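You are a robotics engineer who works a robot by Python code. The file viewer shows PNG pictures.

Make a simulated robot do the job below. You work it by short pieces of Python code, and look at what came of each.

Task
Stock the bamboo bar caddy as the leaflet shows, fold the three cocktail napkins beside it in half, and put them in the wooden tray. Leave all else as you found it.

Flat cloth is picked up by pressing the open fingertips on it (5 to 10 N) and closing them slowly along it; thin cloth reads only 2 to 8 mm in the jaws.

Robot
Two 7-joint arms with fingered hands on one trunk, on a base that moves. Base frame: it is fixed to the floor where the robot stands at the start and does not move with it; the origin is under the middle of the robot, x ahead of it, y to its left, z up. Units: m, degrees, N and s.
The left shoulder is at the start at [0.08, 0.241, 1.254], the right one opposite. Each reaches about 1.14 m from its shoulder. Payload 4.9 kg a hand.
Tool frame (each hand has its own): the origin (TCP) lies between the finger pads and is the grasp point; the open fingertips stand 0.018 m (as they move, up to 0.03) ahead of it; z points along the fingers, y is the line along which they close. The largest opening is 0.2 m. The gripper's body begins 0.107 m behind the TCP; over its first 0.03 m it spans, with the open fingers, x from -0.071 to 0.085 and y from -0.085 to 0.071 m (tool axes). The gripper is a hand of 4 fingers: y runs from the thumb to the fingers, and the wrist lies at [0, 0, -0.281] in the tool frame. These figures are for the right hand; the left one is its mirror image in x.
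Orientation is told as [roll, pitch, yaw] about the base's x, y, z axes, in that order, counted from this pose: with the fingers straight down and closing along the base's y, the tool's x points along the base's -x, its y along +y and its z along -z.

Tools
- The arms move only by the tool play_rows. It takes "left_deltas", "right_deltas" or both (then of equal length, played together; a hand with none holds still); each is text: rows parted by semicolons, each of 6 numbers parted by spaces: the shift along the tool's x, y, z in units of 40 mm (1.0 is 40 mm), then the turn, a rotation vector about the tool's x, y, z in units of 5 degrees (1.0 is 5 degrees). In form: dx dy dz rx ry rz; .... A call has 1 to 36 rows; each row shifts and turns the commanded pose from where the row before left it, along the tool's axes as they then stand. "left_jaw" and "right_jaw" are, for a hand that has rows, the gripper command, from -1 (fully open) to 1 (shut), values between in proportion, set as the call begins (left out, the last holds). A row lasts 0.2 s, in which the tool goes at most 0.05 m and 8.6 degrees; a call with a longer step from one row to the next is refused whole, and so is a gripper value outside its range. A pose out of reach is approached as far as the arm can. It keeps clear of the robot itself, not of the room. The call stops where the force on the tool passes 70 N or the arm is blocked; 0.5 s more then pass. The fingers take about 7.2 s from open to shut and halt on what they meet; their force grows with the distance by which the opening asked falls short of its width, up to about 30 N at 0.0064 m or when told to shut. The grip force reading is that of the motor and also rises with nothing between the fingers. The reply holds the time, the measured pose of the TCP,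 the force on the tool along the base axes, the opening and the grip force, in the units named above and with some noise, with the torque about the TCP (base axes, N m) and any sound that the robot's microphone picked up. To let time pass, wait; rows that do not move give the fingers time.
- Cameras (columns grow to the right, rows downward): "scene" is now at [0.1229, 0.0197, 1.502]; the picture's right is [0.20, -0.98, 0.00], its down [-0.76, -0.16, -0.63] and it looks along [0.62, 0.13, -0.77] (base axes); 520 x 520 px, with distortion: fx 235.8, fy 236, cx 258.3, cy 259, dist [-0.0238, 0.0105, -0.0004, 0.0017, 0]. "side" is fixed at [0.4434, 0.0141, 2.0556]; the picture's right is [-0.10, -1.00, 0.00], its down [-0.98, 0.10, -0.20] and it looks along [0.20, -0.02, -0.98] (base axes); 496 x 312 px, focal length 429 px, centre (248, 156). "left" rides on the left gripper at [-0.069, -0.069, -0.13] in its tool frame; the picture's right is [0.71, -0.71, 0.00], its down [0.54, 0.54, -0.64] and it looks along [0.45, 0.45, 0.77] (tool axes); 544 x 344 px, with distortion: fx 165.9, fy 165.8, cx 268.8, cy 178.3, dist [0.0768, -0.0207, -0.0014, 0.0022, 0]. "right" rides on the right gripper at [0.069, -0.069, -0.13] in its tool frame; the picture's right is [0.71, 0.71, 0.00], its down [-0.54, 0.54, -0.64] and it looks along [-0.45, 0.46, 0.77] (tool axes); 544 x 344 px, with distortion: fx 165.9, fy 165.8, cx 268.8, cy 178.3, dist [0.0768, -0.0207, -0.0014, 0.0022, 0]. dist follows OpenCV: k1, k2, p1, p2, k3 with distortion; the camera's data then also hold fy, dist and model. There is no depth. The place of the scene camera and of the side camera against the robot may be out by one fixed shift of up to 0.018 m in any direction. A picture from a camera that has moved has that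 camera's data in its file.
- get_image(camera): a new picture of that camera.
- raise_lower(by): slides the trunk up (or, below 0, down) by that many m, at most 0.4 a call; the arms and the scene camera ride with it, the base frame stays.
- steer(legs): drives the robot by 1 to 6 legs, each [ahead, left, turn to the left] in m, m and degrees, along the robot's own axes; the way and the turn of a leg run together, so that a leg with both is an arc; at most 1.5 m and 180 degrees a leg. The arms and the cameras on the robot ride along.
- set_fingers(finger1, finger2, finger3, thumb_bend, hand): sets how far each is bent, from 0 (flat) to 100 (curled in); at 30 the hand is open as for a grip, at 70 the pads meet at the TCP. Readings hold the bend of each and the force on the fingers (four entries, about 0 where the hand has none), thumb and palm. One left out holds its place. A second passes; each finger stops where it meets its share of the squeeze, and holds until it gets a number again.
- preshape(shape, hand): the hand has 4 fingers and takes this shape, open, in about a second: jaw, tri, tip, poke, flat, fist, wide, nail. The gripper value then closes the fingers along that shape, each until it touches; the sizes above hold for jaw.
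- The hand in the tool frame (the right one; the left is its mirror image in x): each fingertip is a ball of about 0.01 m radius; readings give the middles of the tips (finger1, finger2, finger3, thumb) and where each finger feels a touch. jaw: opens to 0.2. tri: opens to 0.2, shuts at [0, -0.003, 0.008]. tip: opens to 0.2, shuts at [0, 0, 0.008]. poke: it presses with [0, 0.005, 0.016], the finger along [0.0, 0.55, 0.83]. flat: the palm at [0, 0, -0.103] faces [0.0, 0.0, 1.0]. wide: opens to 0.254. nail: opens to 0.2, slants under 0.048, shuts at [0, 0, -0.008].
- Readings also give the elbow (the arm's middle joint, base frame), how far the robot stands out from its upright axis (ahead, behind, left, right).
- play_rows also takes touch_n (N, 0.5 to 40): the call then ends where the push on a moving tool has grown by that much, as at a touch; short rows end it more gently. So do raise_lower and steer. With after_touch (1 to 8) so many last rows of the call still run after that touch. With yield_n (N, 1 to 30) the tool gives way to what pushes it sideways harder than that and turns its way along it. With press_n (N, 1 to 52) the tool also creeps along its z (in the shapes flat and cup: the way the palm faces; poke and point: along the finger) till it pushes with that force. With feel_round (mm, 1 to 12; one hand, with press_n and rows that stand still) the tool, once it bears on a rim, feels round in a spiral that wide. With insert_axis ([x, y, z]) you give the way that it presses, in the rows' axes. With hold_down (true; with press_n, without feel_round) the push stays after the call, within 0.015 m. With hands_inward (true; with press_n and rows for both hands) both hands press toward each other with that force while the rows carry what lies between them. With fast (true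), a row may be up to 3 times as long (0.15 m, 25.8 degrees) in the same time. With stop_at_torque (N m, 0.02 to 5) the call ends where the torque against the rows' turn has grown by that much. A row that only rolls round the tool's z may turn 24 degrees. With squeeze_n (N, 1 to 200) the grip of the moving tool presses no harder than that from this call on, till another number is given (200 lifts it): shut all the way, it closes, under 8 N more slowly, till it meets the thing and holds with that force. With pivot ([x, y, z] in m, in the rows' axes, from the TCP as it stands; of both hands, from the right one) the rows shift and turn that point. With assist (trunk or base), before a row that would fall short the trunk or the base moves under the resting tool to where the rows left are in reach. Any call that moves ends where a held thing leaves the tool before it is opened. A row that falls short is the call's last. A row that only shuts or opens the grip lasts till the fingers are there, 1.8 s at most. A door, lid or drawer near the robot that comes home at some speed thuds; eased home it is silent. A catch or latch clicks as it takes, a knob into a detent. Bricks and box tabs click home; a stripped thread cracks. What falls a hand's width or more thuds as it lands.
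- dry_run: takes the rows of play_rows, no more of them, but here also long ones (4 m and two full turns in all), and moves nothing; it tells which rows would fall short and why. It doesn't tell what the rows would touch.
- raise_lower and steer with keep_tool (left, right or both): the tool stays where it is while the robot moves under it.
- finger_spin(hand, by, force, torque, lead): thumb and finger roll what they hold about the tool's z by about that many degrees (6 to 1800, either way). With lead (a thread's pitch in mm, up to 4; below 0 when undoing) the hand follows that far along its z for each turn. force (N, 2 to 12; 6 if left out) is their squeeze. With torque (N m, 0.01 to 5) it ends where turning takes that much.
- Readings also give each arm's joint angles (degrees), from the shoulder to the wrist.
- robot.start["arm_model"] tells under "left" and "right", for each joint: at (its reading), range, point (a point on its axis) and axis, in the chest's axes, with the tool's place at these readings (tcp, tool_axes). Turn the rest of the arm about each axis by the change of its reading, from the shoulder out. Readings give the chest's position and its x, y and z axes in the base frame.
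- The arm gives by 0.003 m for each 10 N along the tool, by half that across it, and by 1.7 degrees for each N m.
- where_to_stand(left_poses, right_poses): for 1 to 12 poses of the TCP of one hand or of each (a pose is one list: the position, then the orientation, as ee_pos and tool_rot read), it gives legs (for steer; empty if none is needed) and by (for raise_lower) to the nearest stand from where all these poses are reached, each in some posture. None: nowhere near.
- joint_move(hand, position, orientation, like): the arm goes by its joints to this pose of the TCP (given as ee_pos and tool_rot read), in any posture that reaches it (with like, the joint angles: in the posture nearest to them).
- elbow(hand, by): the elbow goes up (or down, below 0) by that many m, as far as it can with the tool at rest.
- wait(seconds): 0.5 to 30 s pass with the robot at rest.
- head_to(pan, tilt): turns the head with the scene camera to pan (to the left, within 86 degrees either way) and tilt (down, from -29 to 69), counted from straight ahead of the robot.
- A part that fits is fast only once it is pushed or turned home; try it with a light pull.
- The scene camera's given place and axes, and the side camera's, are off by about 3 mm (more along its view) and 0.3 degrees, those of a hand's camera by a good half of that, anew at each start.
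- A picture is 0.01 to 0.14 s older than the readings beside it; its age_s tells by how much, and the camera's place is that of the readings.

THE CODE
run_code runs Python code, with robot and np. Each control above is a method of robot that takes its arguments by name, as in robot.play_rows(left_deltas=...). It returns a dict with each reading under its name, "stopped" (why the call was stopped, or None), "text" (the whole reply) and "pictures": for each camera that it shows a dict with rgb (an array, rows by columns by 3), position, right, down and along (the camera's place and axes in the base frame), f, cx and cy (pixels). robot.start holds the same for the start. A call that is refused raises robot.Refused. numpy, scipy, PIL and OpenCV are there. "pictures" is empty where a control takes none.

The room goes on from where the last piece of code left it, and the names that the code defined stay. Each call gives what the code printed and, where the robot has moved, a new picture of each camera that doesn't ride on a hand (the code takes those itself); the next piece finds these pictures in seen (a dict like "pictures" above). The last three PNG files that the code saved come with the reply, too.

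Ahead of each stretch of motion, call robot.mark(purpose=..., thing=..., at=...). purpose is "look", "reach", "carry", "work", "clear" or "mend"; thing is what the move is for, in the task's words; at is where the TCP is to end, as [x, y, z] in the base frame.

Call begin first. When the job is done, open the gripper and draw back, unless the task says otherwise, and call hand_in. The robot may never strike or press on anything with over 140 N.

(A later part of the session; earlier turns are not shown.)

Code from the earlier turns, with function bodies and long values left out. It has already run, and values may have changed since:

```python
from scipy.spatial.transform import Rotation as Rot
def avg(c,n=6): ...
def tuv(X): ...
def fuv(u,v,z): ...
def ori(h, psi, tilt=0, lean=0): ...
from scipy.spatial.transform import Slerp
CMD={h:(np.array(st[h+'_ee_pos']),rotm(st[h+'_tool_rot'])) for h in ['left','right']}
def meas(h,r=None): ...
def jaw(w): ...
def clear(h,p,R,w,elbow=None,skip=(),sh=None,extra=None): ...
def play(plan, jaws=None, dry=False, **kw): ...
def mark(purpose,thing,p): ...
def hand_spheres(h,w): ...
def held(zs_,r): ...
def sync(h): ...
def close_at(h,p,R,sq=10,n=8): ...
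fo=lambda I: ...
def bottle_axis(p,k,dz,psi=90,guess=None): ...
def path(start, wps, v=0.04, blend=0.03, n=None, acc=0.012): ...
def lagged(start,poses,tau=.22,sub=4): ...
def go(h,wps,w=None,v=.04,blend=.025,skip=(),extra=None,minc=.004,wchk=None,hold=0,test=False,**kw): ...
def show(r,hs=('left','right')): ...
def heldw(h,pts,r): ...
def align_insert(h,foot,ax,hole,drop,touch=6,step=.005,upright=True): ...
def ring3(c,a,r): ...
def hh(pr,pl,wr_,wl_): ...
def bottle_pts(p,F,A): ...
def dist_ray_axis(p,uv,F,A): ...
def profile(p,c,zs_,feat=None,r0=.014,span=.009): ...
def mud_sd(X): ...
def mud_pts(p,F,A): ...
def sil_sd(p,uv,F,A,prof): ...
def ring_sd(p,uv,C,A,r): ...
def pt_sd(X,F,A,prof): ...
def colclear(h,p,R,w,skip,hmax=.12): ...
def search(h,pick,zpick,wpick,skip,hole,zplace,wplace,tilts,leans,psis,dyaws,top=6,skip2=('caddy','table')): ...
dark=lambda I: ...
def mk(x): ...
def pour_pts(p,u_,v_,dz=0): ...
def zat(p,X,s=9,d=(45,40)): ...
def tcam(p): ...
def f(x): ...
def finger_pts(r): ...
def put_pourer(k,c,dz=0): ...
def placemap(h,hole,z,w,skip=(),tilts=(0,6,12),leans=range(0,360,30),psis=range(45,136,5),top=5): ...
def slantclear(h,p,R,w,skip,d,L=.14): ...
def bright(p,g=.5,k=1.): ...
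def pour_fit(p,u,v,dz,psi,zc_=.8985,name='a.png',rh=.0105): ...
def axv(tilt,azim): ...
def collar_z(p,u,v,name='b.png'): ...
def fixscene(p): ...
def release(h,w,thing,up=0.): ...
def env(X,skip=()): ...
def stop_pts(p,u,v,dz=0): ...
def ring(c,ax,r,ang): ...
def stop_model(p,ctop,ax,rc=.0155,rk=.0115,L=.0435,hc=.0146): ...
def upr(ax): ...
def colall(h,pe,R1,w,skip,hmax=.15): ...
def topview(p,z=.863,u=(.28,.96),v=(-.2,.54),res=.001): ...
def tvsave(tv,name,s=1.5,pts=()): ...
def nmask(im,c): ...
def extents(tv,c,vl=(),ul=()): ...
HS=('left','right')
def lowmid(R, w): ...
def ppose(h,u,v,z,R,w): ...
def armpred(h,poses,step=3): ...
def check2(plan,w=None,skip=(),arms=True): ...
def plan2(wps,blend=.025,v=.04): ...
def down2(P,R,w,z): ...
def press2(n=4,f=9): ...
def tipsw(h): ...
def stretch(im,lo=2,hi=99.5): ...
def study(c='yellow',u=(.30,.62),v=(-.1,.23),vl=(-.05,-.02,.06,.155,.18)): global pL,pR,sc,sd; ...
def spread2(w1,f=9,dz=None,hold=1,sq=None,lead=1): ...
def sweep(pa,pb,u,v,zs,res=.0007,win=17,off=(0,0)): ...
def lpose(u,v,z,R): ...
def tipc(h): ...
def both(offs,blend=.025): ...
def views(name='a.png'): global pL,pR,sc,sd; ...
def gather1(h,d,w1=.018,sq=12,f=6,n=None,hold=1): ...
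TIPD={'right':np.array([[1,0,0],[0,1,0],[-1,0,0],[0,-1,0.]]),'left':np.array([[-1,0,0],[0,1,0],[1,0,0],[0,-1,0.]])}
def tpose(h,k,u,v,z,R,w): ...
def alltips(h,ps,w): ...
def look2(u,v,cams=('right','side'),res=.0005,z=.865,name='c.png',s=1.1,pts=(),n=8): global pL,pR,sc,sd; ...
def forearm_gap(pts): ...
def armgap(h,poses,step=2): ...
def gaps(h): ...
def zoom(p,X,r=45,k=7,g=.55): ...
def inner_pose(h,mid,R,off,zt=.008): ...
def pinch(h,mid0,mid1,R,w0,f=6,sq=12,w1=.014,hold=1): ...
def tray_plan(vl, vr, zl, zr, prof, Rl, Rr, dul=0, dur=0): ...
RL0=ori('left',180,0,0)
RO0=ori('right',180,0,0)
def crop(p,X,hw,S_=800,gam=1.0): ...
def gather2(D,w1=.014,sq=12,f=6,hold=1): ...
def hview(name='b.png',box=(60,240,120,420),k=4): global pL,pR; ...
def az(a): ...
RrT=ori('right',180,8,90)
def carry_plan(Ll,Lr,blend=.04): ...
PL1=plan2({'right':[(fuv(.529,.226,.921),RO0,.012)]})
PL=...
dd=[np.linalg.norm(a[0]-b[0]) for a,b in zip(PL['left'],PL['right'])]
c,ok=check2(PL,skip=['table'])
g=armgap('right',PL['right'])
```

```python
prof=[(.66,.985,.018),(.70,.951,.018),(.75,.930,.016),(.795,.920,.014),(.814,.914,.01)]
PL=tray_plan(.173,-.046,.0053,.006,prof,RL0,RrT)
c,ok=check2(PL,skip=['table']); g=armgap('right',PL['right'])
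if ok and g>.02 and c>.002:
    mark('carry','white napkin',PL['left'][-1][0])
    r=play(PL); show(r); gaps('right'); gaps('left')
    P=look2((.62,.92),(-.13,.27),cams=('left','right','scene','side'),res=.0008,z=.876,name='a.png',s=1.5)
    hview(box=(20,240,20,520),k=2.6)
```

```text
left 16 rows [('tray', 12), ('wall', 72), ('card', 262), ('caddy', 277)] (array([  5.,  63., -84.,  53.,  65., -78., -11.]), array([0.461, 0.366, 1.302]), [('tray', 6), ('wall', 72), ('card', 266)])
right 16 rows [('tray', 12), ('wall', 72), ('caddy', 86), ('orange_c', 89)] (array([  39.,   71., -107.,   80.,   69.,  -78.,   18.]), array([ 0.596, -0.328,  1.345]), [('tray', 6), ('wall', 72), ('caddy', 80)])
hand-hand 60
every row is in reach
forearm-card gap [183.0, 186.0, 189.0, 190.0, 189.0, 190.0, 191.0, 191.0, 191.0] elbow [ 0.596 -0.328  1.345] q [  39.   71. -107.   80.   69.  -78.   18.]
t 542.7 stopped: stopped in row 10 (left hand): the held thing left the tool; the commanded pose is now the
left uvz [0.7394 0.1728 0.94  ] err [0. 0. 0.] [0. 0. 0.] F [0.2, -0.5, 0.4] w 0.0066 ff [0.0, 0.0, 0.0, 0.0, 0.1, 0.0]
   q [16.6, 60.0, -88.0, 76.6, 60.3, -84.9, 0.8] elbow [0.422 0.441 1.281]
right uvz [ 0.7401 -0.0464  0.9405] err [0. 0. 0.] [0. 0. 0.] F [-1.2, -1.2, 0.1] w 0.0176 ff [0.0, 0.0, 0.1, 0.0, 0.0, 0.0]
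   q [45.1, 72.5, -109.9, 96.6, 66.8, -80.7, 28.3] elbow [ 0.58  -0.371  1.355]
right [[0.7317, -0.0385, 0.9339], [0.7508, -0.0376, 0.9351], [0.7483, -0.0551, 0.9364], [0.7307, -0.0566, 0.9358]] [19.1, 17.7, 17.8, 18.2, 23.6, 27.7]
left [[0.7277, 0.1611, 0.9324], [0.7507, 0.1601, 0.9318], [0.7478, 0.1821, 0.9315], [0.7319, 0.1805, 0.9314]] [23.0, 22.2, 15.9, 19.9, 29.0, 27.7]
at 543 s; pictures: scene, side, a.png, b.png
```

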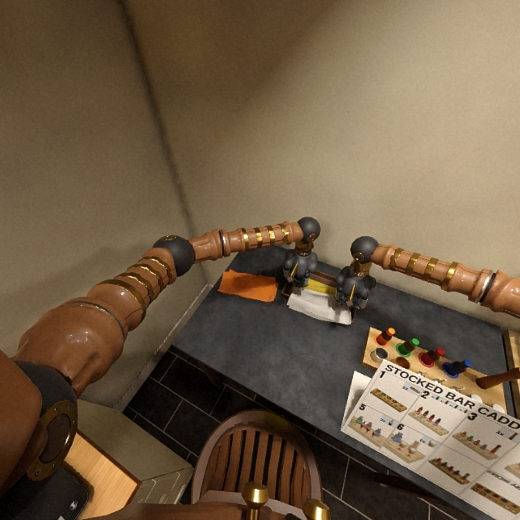

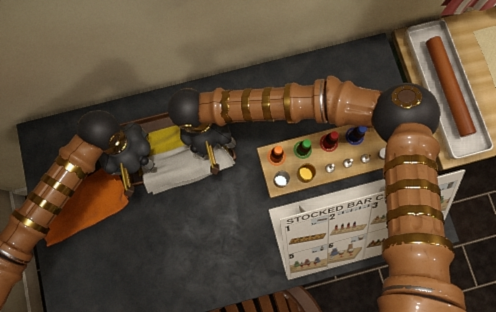

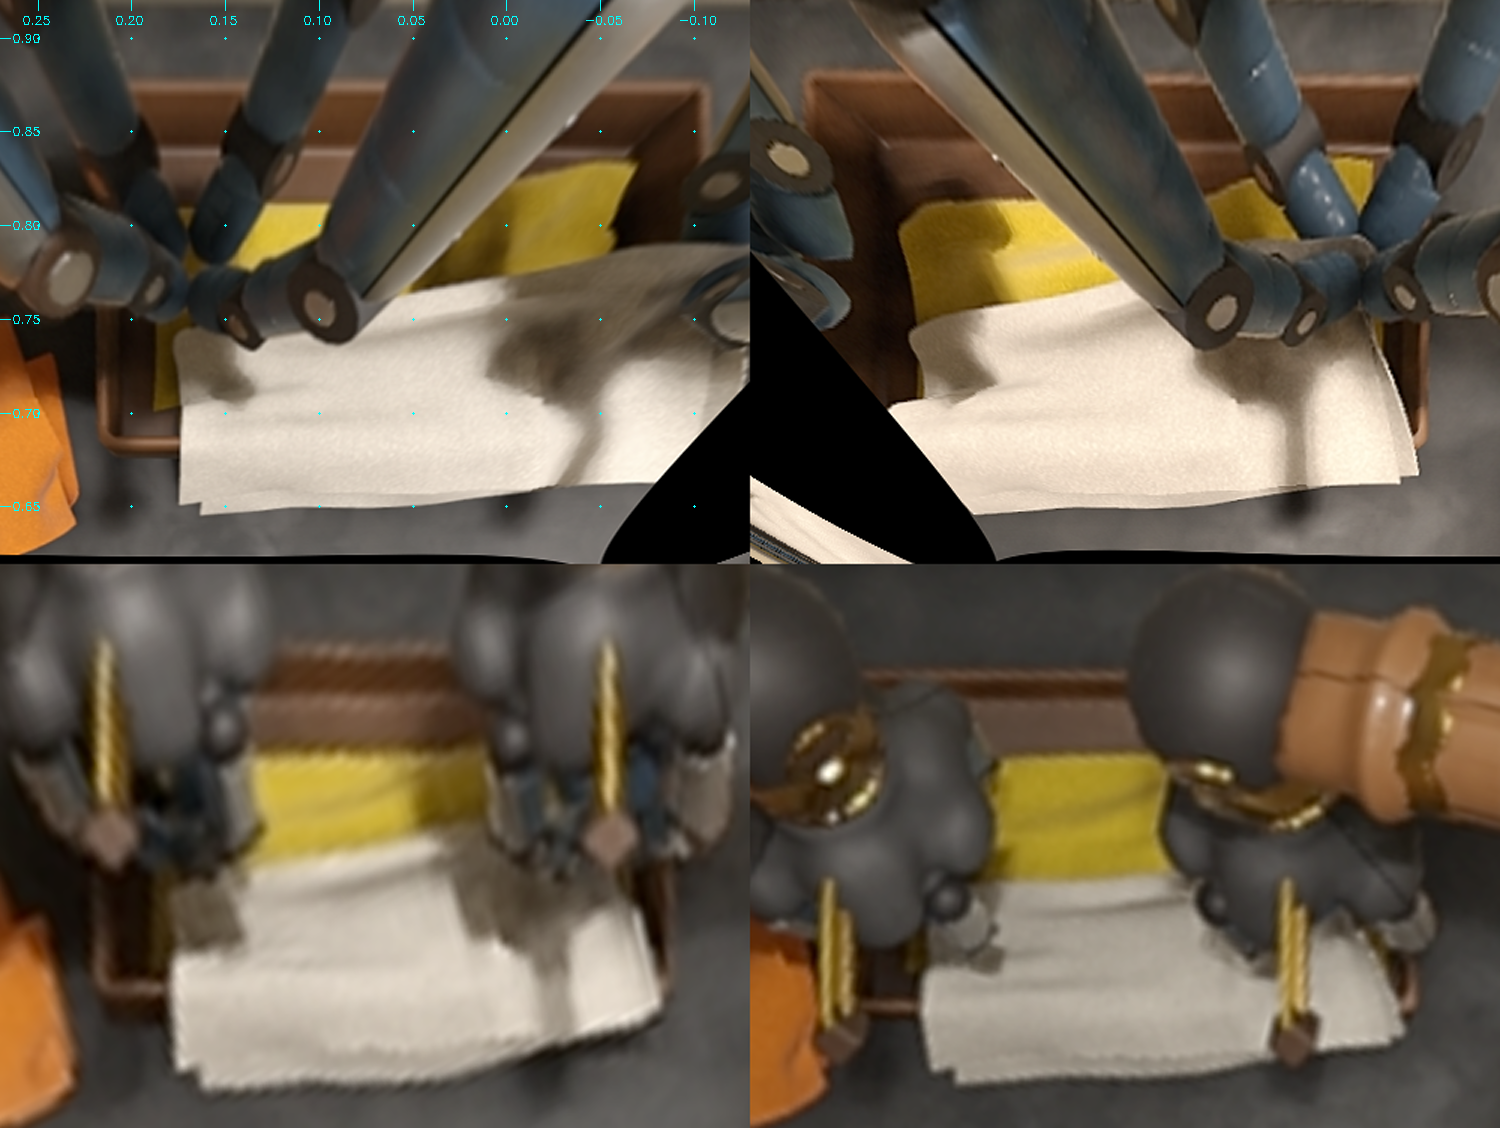

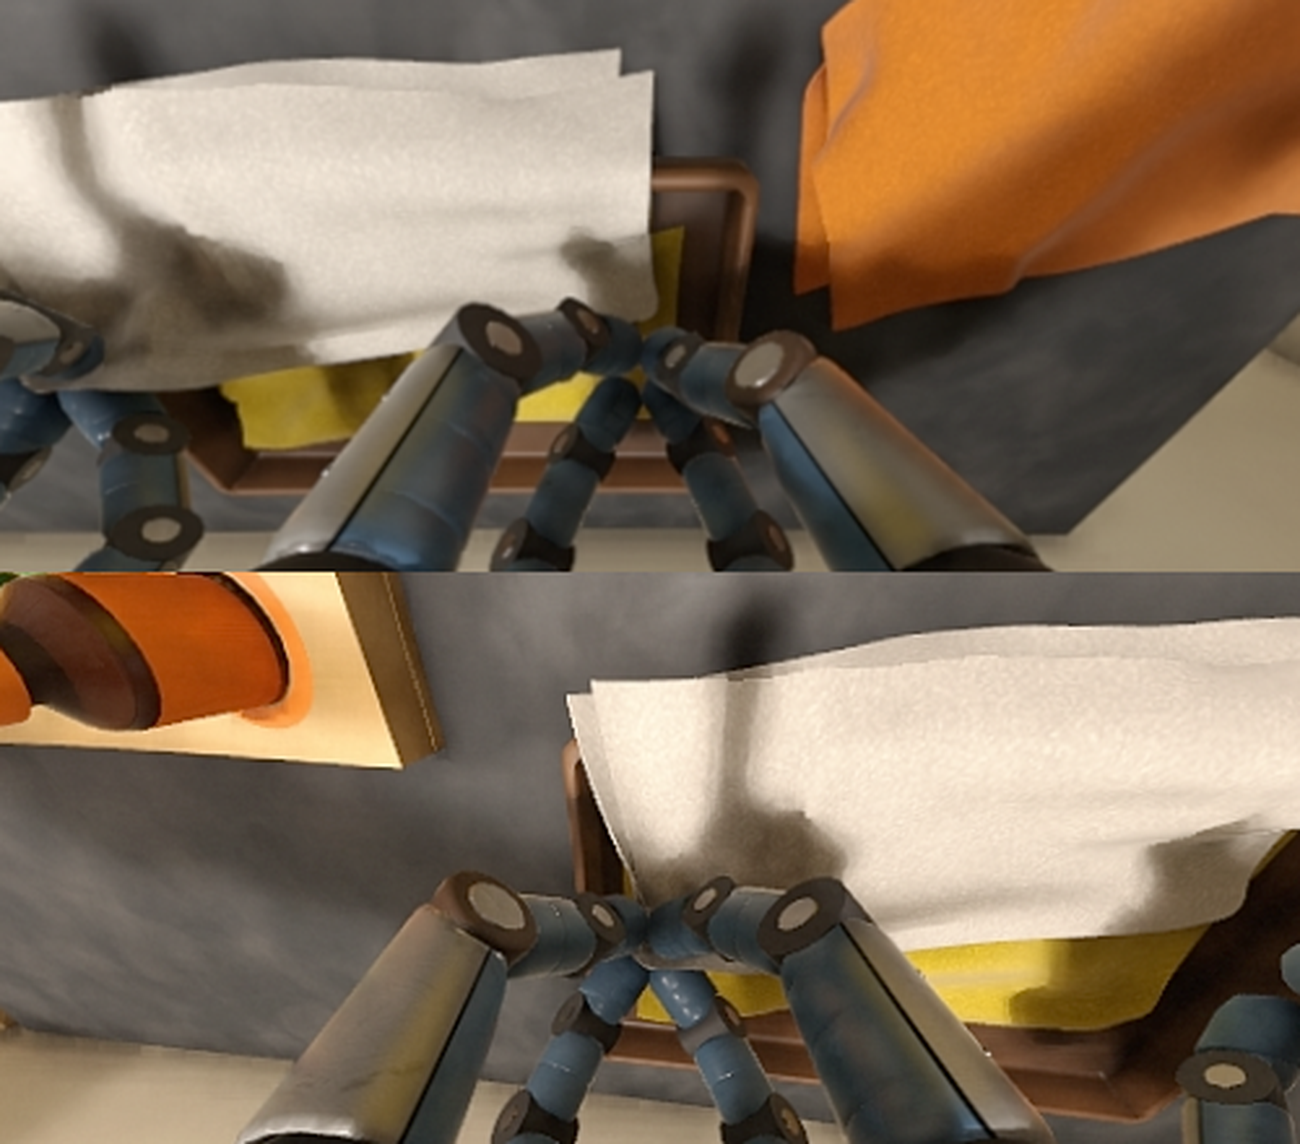

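```python
for h in HS: sync(h)
wL=.11
Rl6=ori('left',180,29,203)
pl=tpose('left',0,.657,.148,.888,Rl6,wL); print(alltips('left',pl,wL), tuv(pl[0]))
for d,z in ((0,0),(0,-.016),(-.03,-.016),(-.06,-.016),(-.08,-.016),(-.13,-.016)):
    print(d,z,{k:round(v*1e3) for k,v in clear('left',pl[0]+fuv(d,0,z),Rl6,wL,skip=[]).items() if v<.05})
sp=hand_spheres('left',wL); X=pl[0]+fuv(0,0,-.016)+sp[:,:3]@Rl6.T; low=X[:,2]-sp[:,3]-.861; i=np.argsort(low)[:14]; print([(tuv(X[k]).round(3).tolist(),round(low[k]*1e3)) for k in i])
print(hh(meas('right'),pl,.018,wL))
P=look2((.60,.80),(.08,.26),cams=('left','side'),res=.0003,z=.864,name='a.png',s=1.1)
```

```text
[[0.657  0.148  0.888 ]
 [0.7392 0.1439 0.929 ]
 [0.735  0.234  0.9464]
 [0.6529 0.2382 0.9054]] [0.6924 0.1895 0.9242]
0 0 {'table': 17, 'tray': 10}
0 -0.016 {'table': 1, 'tray': 10}
-0.03 -0.016 {'table': 1, 'tray': 18}
-0.06 -0.016 {'table': 1, 'tray': 6}
-0.08 -0.016 {'table': 1, 'tray': 14}
-0.13 -0.016 {'table': 1}
[([0.657, 0.148, 0.872], 1), ([0.653, 0.145, 0.876], 4), ([0.649, 0.143, 0.88], 8), ([0.645, 0.14, 0.884], 11), ([0.641, 0.137, 0.888], 15), ([0.641, 0.137, 0.888], 15), ([0.653, 0.238, 0.889], 18), ([0.636, 0.134, 0.895], 22), ([0.649, 0.239, 0.894], 22), ([0.645, 0.239, 0.899], 27), ([0.63, 0.131, 0.903], 29), ([0.64, 0.24, 0.903], 31), ([0.636, 0.241, 0.908], 35), ([0.636, 0.241, 0.908], 35)]
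0.08278324467291087
at 543 s; pictures: a.png
```

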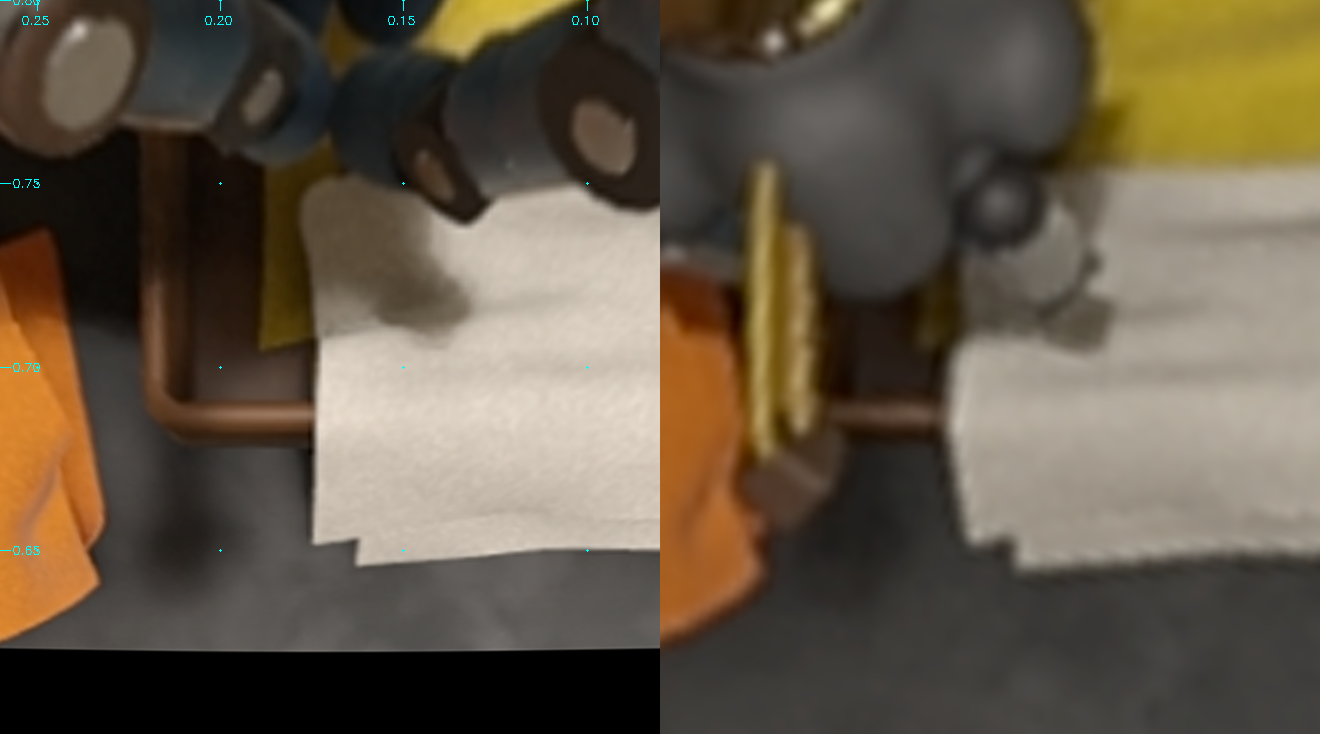

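```python
pl=tpose('left',0,.6595,.150,.894,Rl6,wL)
a=meas('left')[0]
ps=path(CMD['left'],[(a+fuv(-.012,.004,.022),ori('left',180,8,203),.012),(pl[0]+fuv(0,0,.03),Rl6,.012),(pl[0],Rl6,.008)],blend=.02,n=20)
PL={'left':ps}
c,ok=check2(PL,{'left':wL},skip=['table'])
print(min(hh(meas('right'),q,.018,wL) for q in ps))
if ok and c>.004:
    mark('mend','white napkin',pl[0])
    r=play(PL,{'left':jaw(wL)}); show(r); gaps('left')
    P=look2((.60,.80),(.08,.26),cams=('left','right'),res=.0003,z=.864,name='a.png',s=1.1)
    hview(box=(20,280,20,520),k=2.6)
```

```text
left 20 rows [('tray', 7), ('wall', 147), ('card', 233), ('caddy', 262)] (array([  28.,   57., -106.,  101.,   25.,  -83.,   23.]), array([0.367, 0.493, 1.247]), [('tray', 3), ('wall', 152), ('card', 233)])
every row is in reach
0.061574235256821507
t 547.3 stopped: 
left uvz [0.6947 0.1917 0.9305] err [-0.2  0.2  0.3] [-0.1  0.  -0.1] F [0.7, 0.6, -0.2] w 0.1096 ff [0.0, 0.0, 0.0, 0.0, 0.1, 0.1]
   q [28.3, 56.5, -105.9, 102.0, 24.3, -83.6, 23.8] elbow [0.363 0.496 1.247]
right uvz [ 0.74   -0.0465  0.9406] err [-0.1 -0.1  0.1] [ 0.  -0.1  0. ] F [-0.3, -1.0, 0.7] w 0.0172 ff [0.1, 0.0, 0.0, 0.0, 0.0, 0.0]
   q [45.1, 72.4, -109.9, 96.5, 66.7, -80.6, 28.2] elbow [ 0.58  -0.371  1.355]
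left [[0.6599, 0.1501, 0.8941], [0.7408, 0.1469, 0.9356], [0.7376, 0.2358, 0.9527], [0.6549, 0.2405, 0.9111]] [91.0, 90.6, 92.7, 92.1, 129.7, 129.4]
at 547 s; pictures: scene, side, a.png, b.png
```

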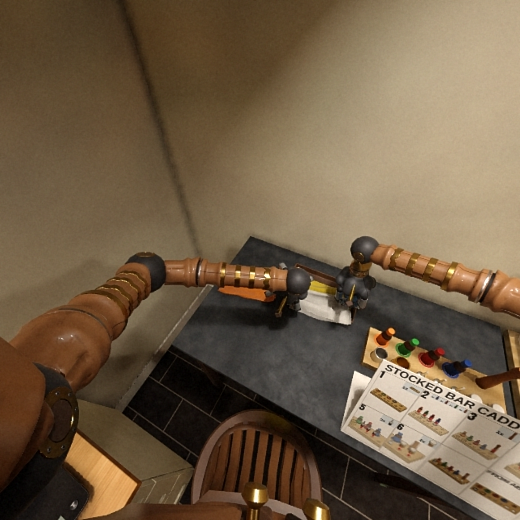

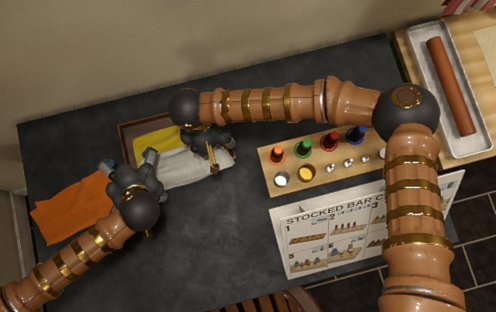

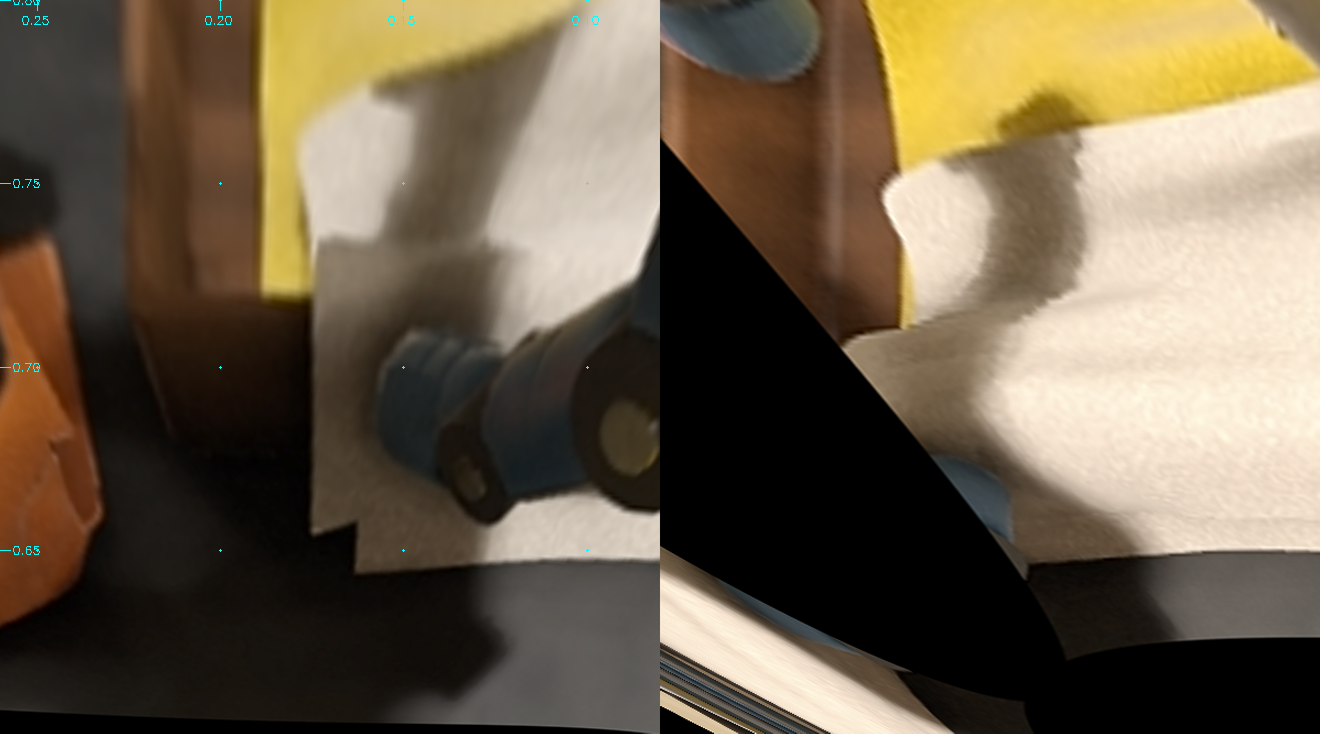

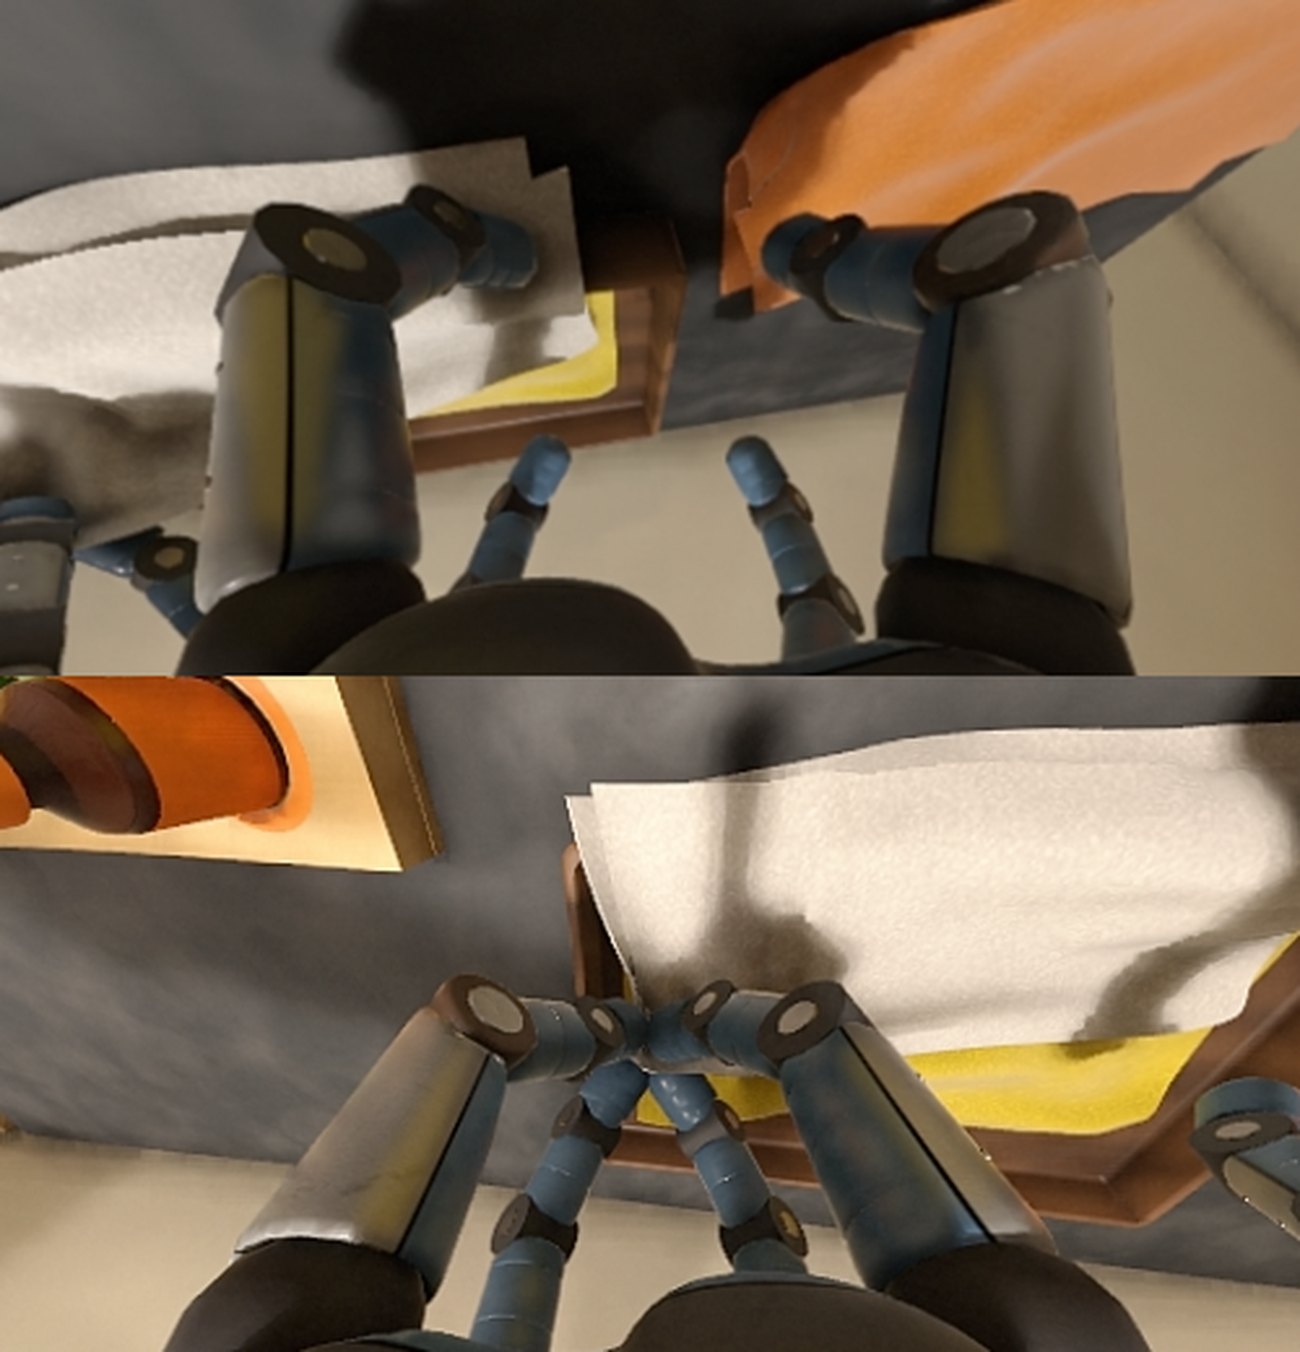

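```python
sync('left'); p,R=CMD['left']
mark('mend','white napkin',p+fuv(-.13,0,-.023))
r=play({'left':[(p+[0,0,-.0232*s],R) for s in (.25,.55,.8,.95,1)]}); show(r,('left',)); gaps('left')
P=look2((.60,.80),(.08,.26),cams=('left','right'),res=.0003,z=.864,name='a.png',s=1.1)
hview(box=(20,280,20,520),k=2.6)
```

```text
t 548.6 stopped: 
left uvz [0.6946 0.1918 0.9071] err [-0.2  0.1 -0.2] [-0.  -0.   0.1] F [-0.5, 1.5, 0.4] w 0.1096 ff [0.0, 0.0, 0.0, 0.0, 0.0, 0.0]
   q [28.0, 55.8, -107.3, 99.7, 23.3, -81.3, 24.4] elbow [0.361 0.491 1.241]
left [[0.6595, 0.1511, 0.8717], [0.7405, 0.1469, 0.9122], [0.7375, 0.2359, 0.9293], [0.6548, 0.2407, 0.8877]] [90.7, 90.6, 92.7, 91.2, 128.8, 129.4]
at 549 s; pictures: scene, side, a.png, b.png
```

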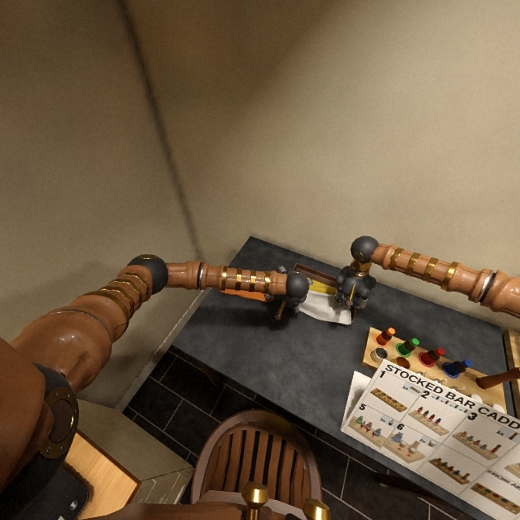

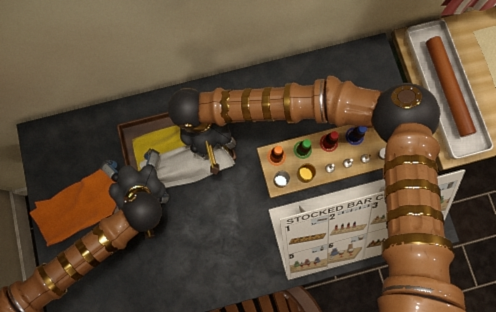

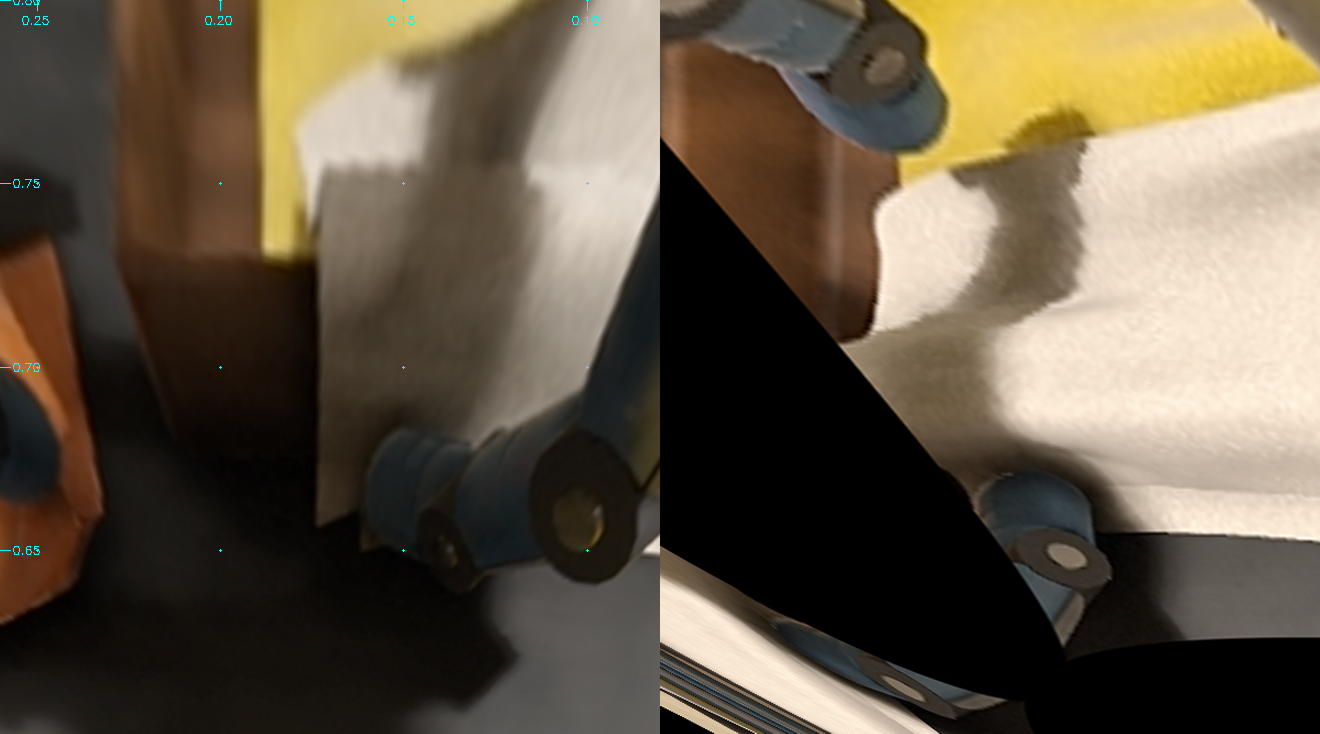

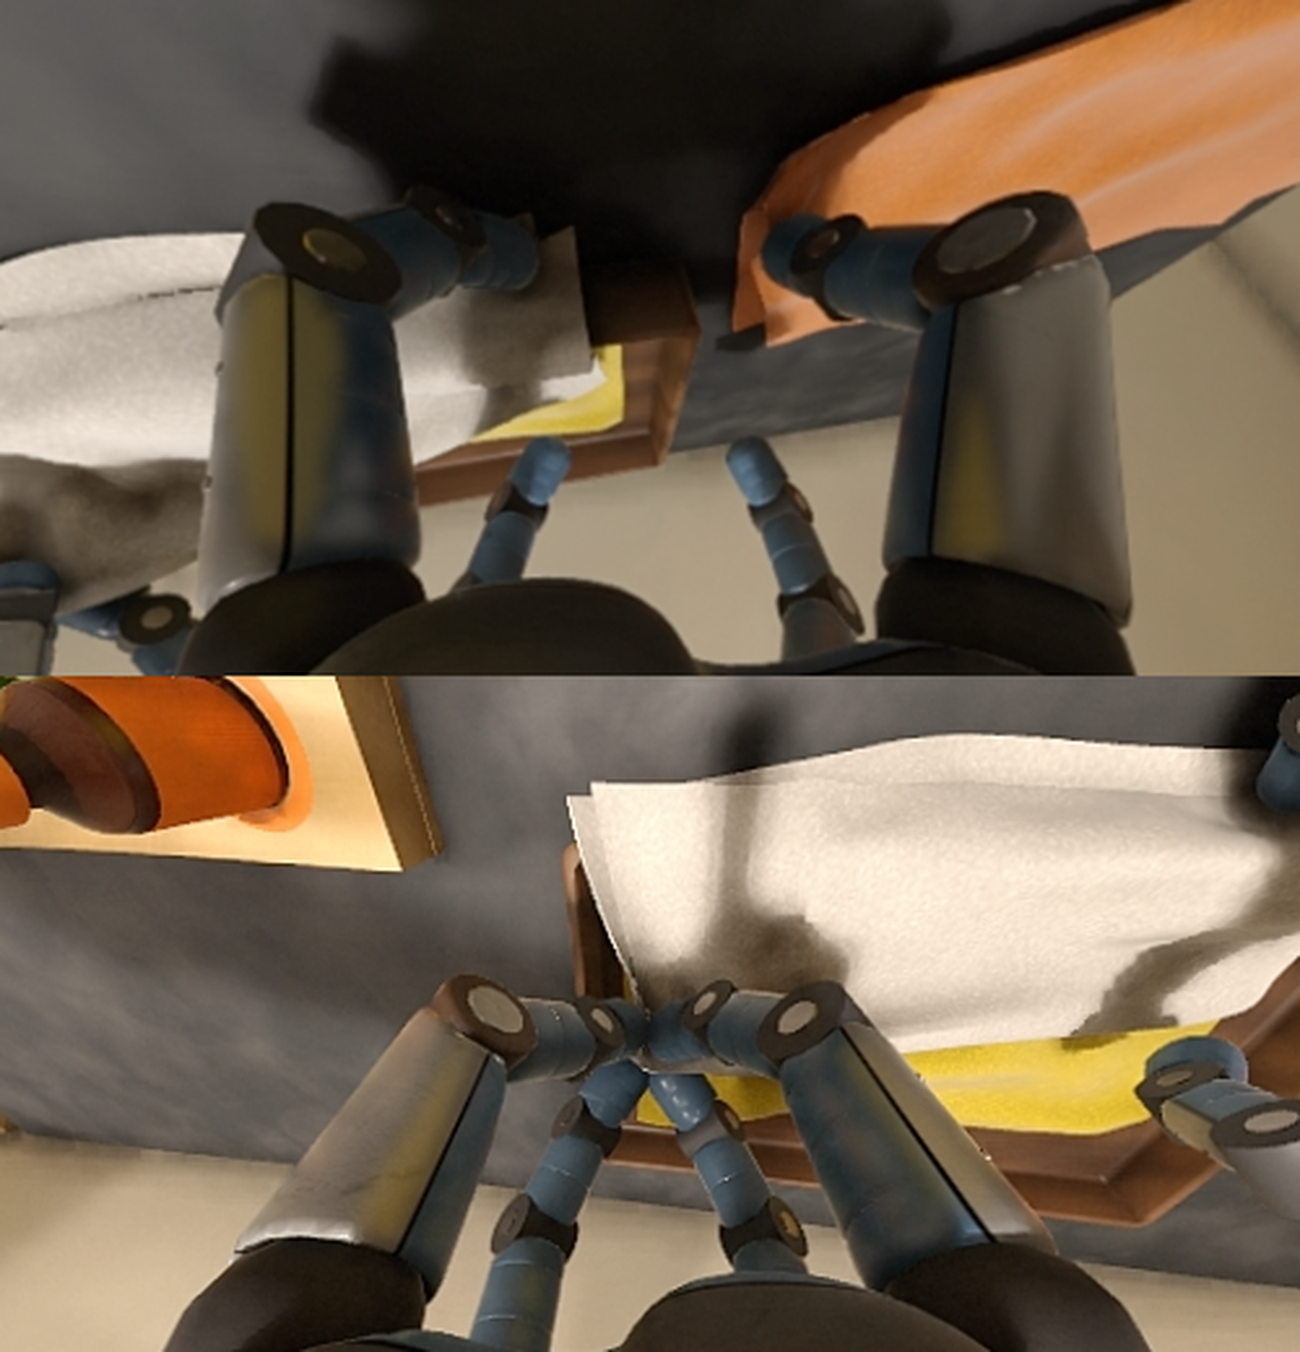

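```python
sync('left'); p,R=CMD['left']
r=play({'left':[(p+fuv(.001,0,-.002),R),(p+fuv(.0015,0,-.003),R),(p+fuv(.0015,0,-.003),R)]},press_n=7); show(r,('left',)); gaps('left')
for h in HS: sync(h)
p,R=meas('left'); R=Rl6; p=p+[0,0,-.0022]
PL=plan2({'left':[(p+fuv(-.002,0,0),R,.004),(p+fuv(-.065,0,0),R,.012),(p+fuv(-.135,0,0),R,.012)],
          'right':[(fuv(.736,-.044,.942),RrT,.004),(fuv(.665,-.036,.968),RrT,.014),(fuv(.603,-.040,.962),RrT,.012)]},blend=.01)
tl=fuv(*tipsw('left')[0])-meas('left')[0]
print(np.round([np.linalg.norm(a[0]+tl-(b[0]+fuv(0,.008,-.006))) for a,b in zip(PL['left'],PL['right'])],3))
c,ok=check2(PL,skip=['table']); g=armgap('right',PL['right'])
```

```text
t 549.7 stopped: 
left uvz [0.6953 0.1909 0.9049] err [0. 0. 0.] [0. 0. 0.] F [-2.0, -0.1, 10.2] w 0.1096 ff [1.4, 0.0, 0.0, 0.0, 0.0, 0.0]
   q [28.0, 55.7, -107.0, 99.2, 24.2, -80.5, 23.7] elbow [0.361 0.491 1.24 ]
left [[0.6608, 0.15, 0.8714], [0.7413, 0.146, 0.9101], [0.7386, 0.2351, 0.9261], [0.6555, 0.2396, 0.8854]] [89.4, 90.6, 92.7, 90.8, 127.6, 129.4]
[0.213 0.212 0.212 0.212 0.213 0.213 0.214 0.214 0.214 0.215 0.215 0.216 0.216]
left 13 rows [('tray', 0), ('wall', 205), ('card', 215), ('easel', 251)] (array([  38.,   53., -120.,  116.,   16.,  -89.,   33.]), array([0.308, 0.526, 1.22 ]), [('tray', -12), ('card', 216), ('wall', 225)])
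right 13 rows [('tray', 31), ('caddy', 86), ('orange_c', 93), ('card', 95)] (array([  49.,   72., -115.,  117.,   62.,  -86.,   45.]), array([ 0.564, -0.4  ,  1.345]), [('tray', 31), ('caddy', 80), ('orange_c', 86)])
hand-hand 79
every row is in reach
forearm-card gap [191.0, 191.0, 188.0, 179.0, 166.0, 152.0, 138.0, 138.0] elbow [ 0.564 -0.4    1.345] q [  49.   72. -115.  117.   62.  -86.   45.]
at 550 s; pictures: scene, side
```

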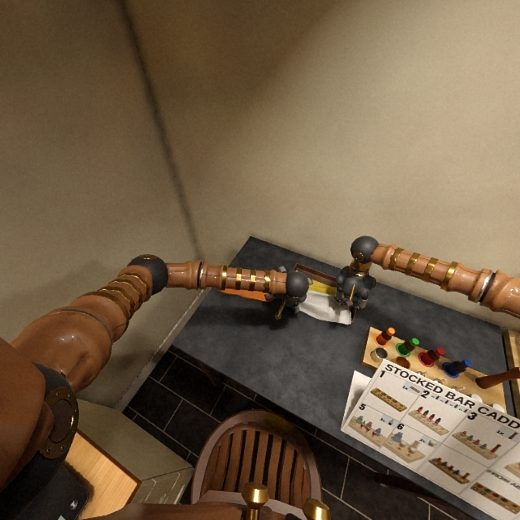

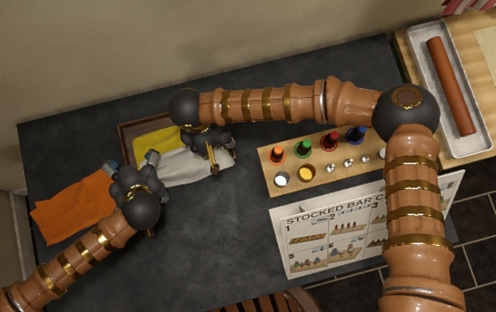

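```python
Rl7=ori('left',180,36,200)
tip0=meas('left')[0]+Rl6@(TIPD['left'][0]*(wL/2+.01)+[0,0,.008])+[0,0,-.0018]; print(tuv(tip0))
def lp(d,k):
    R=Slerp([0,1],Rot.from_matrix([Rl6,Rl7]))(k).as_matrix(); return (tip0+fuv(-d,0,0)-R@(TIPD['left'][0]*(wL/2+.01)+[0,0,.008]),R)
ds=[.003,.010,.020,.031,.042,.050]; ks=[.15,.4,.7,.9,1,1]
PL={'left':[lp(d,k) for d,k in zip(ds,ks)],'right':[(fuv(.740-d*1.1,-.0464+d*.14,.9405+d*.42),RrT) for d in ds]}
c,ok=check2(PL,skip=['table'],arms=False); g=armgap('right',PL['right'])
print([{k:round(v*1e3) for k,v in clear('left',*lp(d,1),wL,skip=[]).items() if v<.05} for d in (.05,.06,.07,.13)])
if ok and g>.02 and c>.002:
    r=play(PL); show(r); gaps('left'); gaps('right')
    P=look2((.55,.85),(-.12,.26),cams=('left','right','scene','side'),res=.0008,z=.866,name='a.png',s=1.5)
    hview(box=(20,280,20,520),k=2.6)
```

```text
[0.6599 0.1494 0.8669]
left 6 rows [('tray', 8), ('wall', 205), ('card', 211), ('easel', 253)] 
right 6 rows [('tray', 30), ('caddy', 86), ('orange_c', 92), ('orange', 97)] 
hand-hand 85
every row is in reach
forearm-card gap [191.0, 191.0, 189.0, 186.0] elbow [ 0.577 -0.383  1.357] q [  47.   73. -111.  105.   66.  -84.   35.]
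[{'table': -4, 'tray': 11}, {'table': -4, 'tray': 11}, {'table': -4, 'tray': 13}, {'table': -4}]
t 551.4 stopped: 
left uvz [0.6442 0.1911 0.9087] err [3.1 1.7 0.7] [-0.1  0.7 -0.6] F [5.7, 1.7, 10.6] w 0.1088 ff [3.0, 0.0, 0.0, 0.0, 0.0, 0.0]
   q [33.2, 53.6, -115.9, 108.7, 10.0, -84.9, 32.4] elbow [0.33  0.508 1.223]
right uvz [ 0.6854 -0.0396  0.9613] err [ 0.4 -0.2 -0.2] [ 0.1  0.1 -0. ] F [1.5, -1.4, -0.6] w 0.0172 ff [0.0, 0.0, 0.1, 0.0, 0.0, 0.1]
   q [47.1, 73.1, -110.8, 106.1, 66.0, -83.6, 35.2] elbow [ 0.574 -0.385  1.359]
left [[0.6181, 0.1503, 0.8701], [0.6893, 0.1462, 0.919], [0.6835, 0.2347, 0.9374], [0.6071, 0.2403, 0.8852]] [86.5, 90.6, 92.7, 91.9, 126.2, 129.4]
right [[0.6753, -0.0323, 0.9552], [0.6956, -0.032, 0.9548], [0.6926, -0.0503, 0.9564], [0.6747, -0.0512, 0.9569]] [20.4, 18.6, 17.9, 19.0, 25.0, 28.4]
at 552 s; pictures: scene, side, a.png, b.png
```

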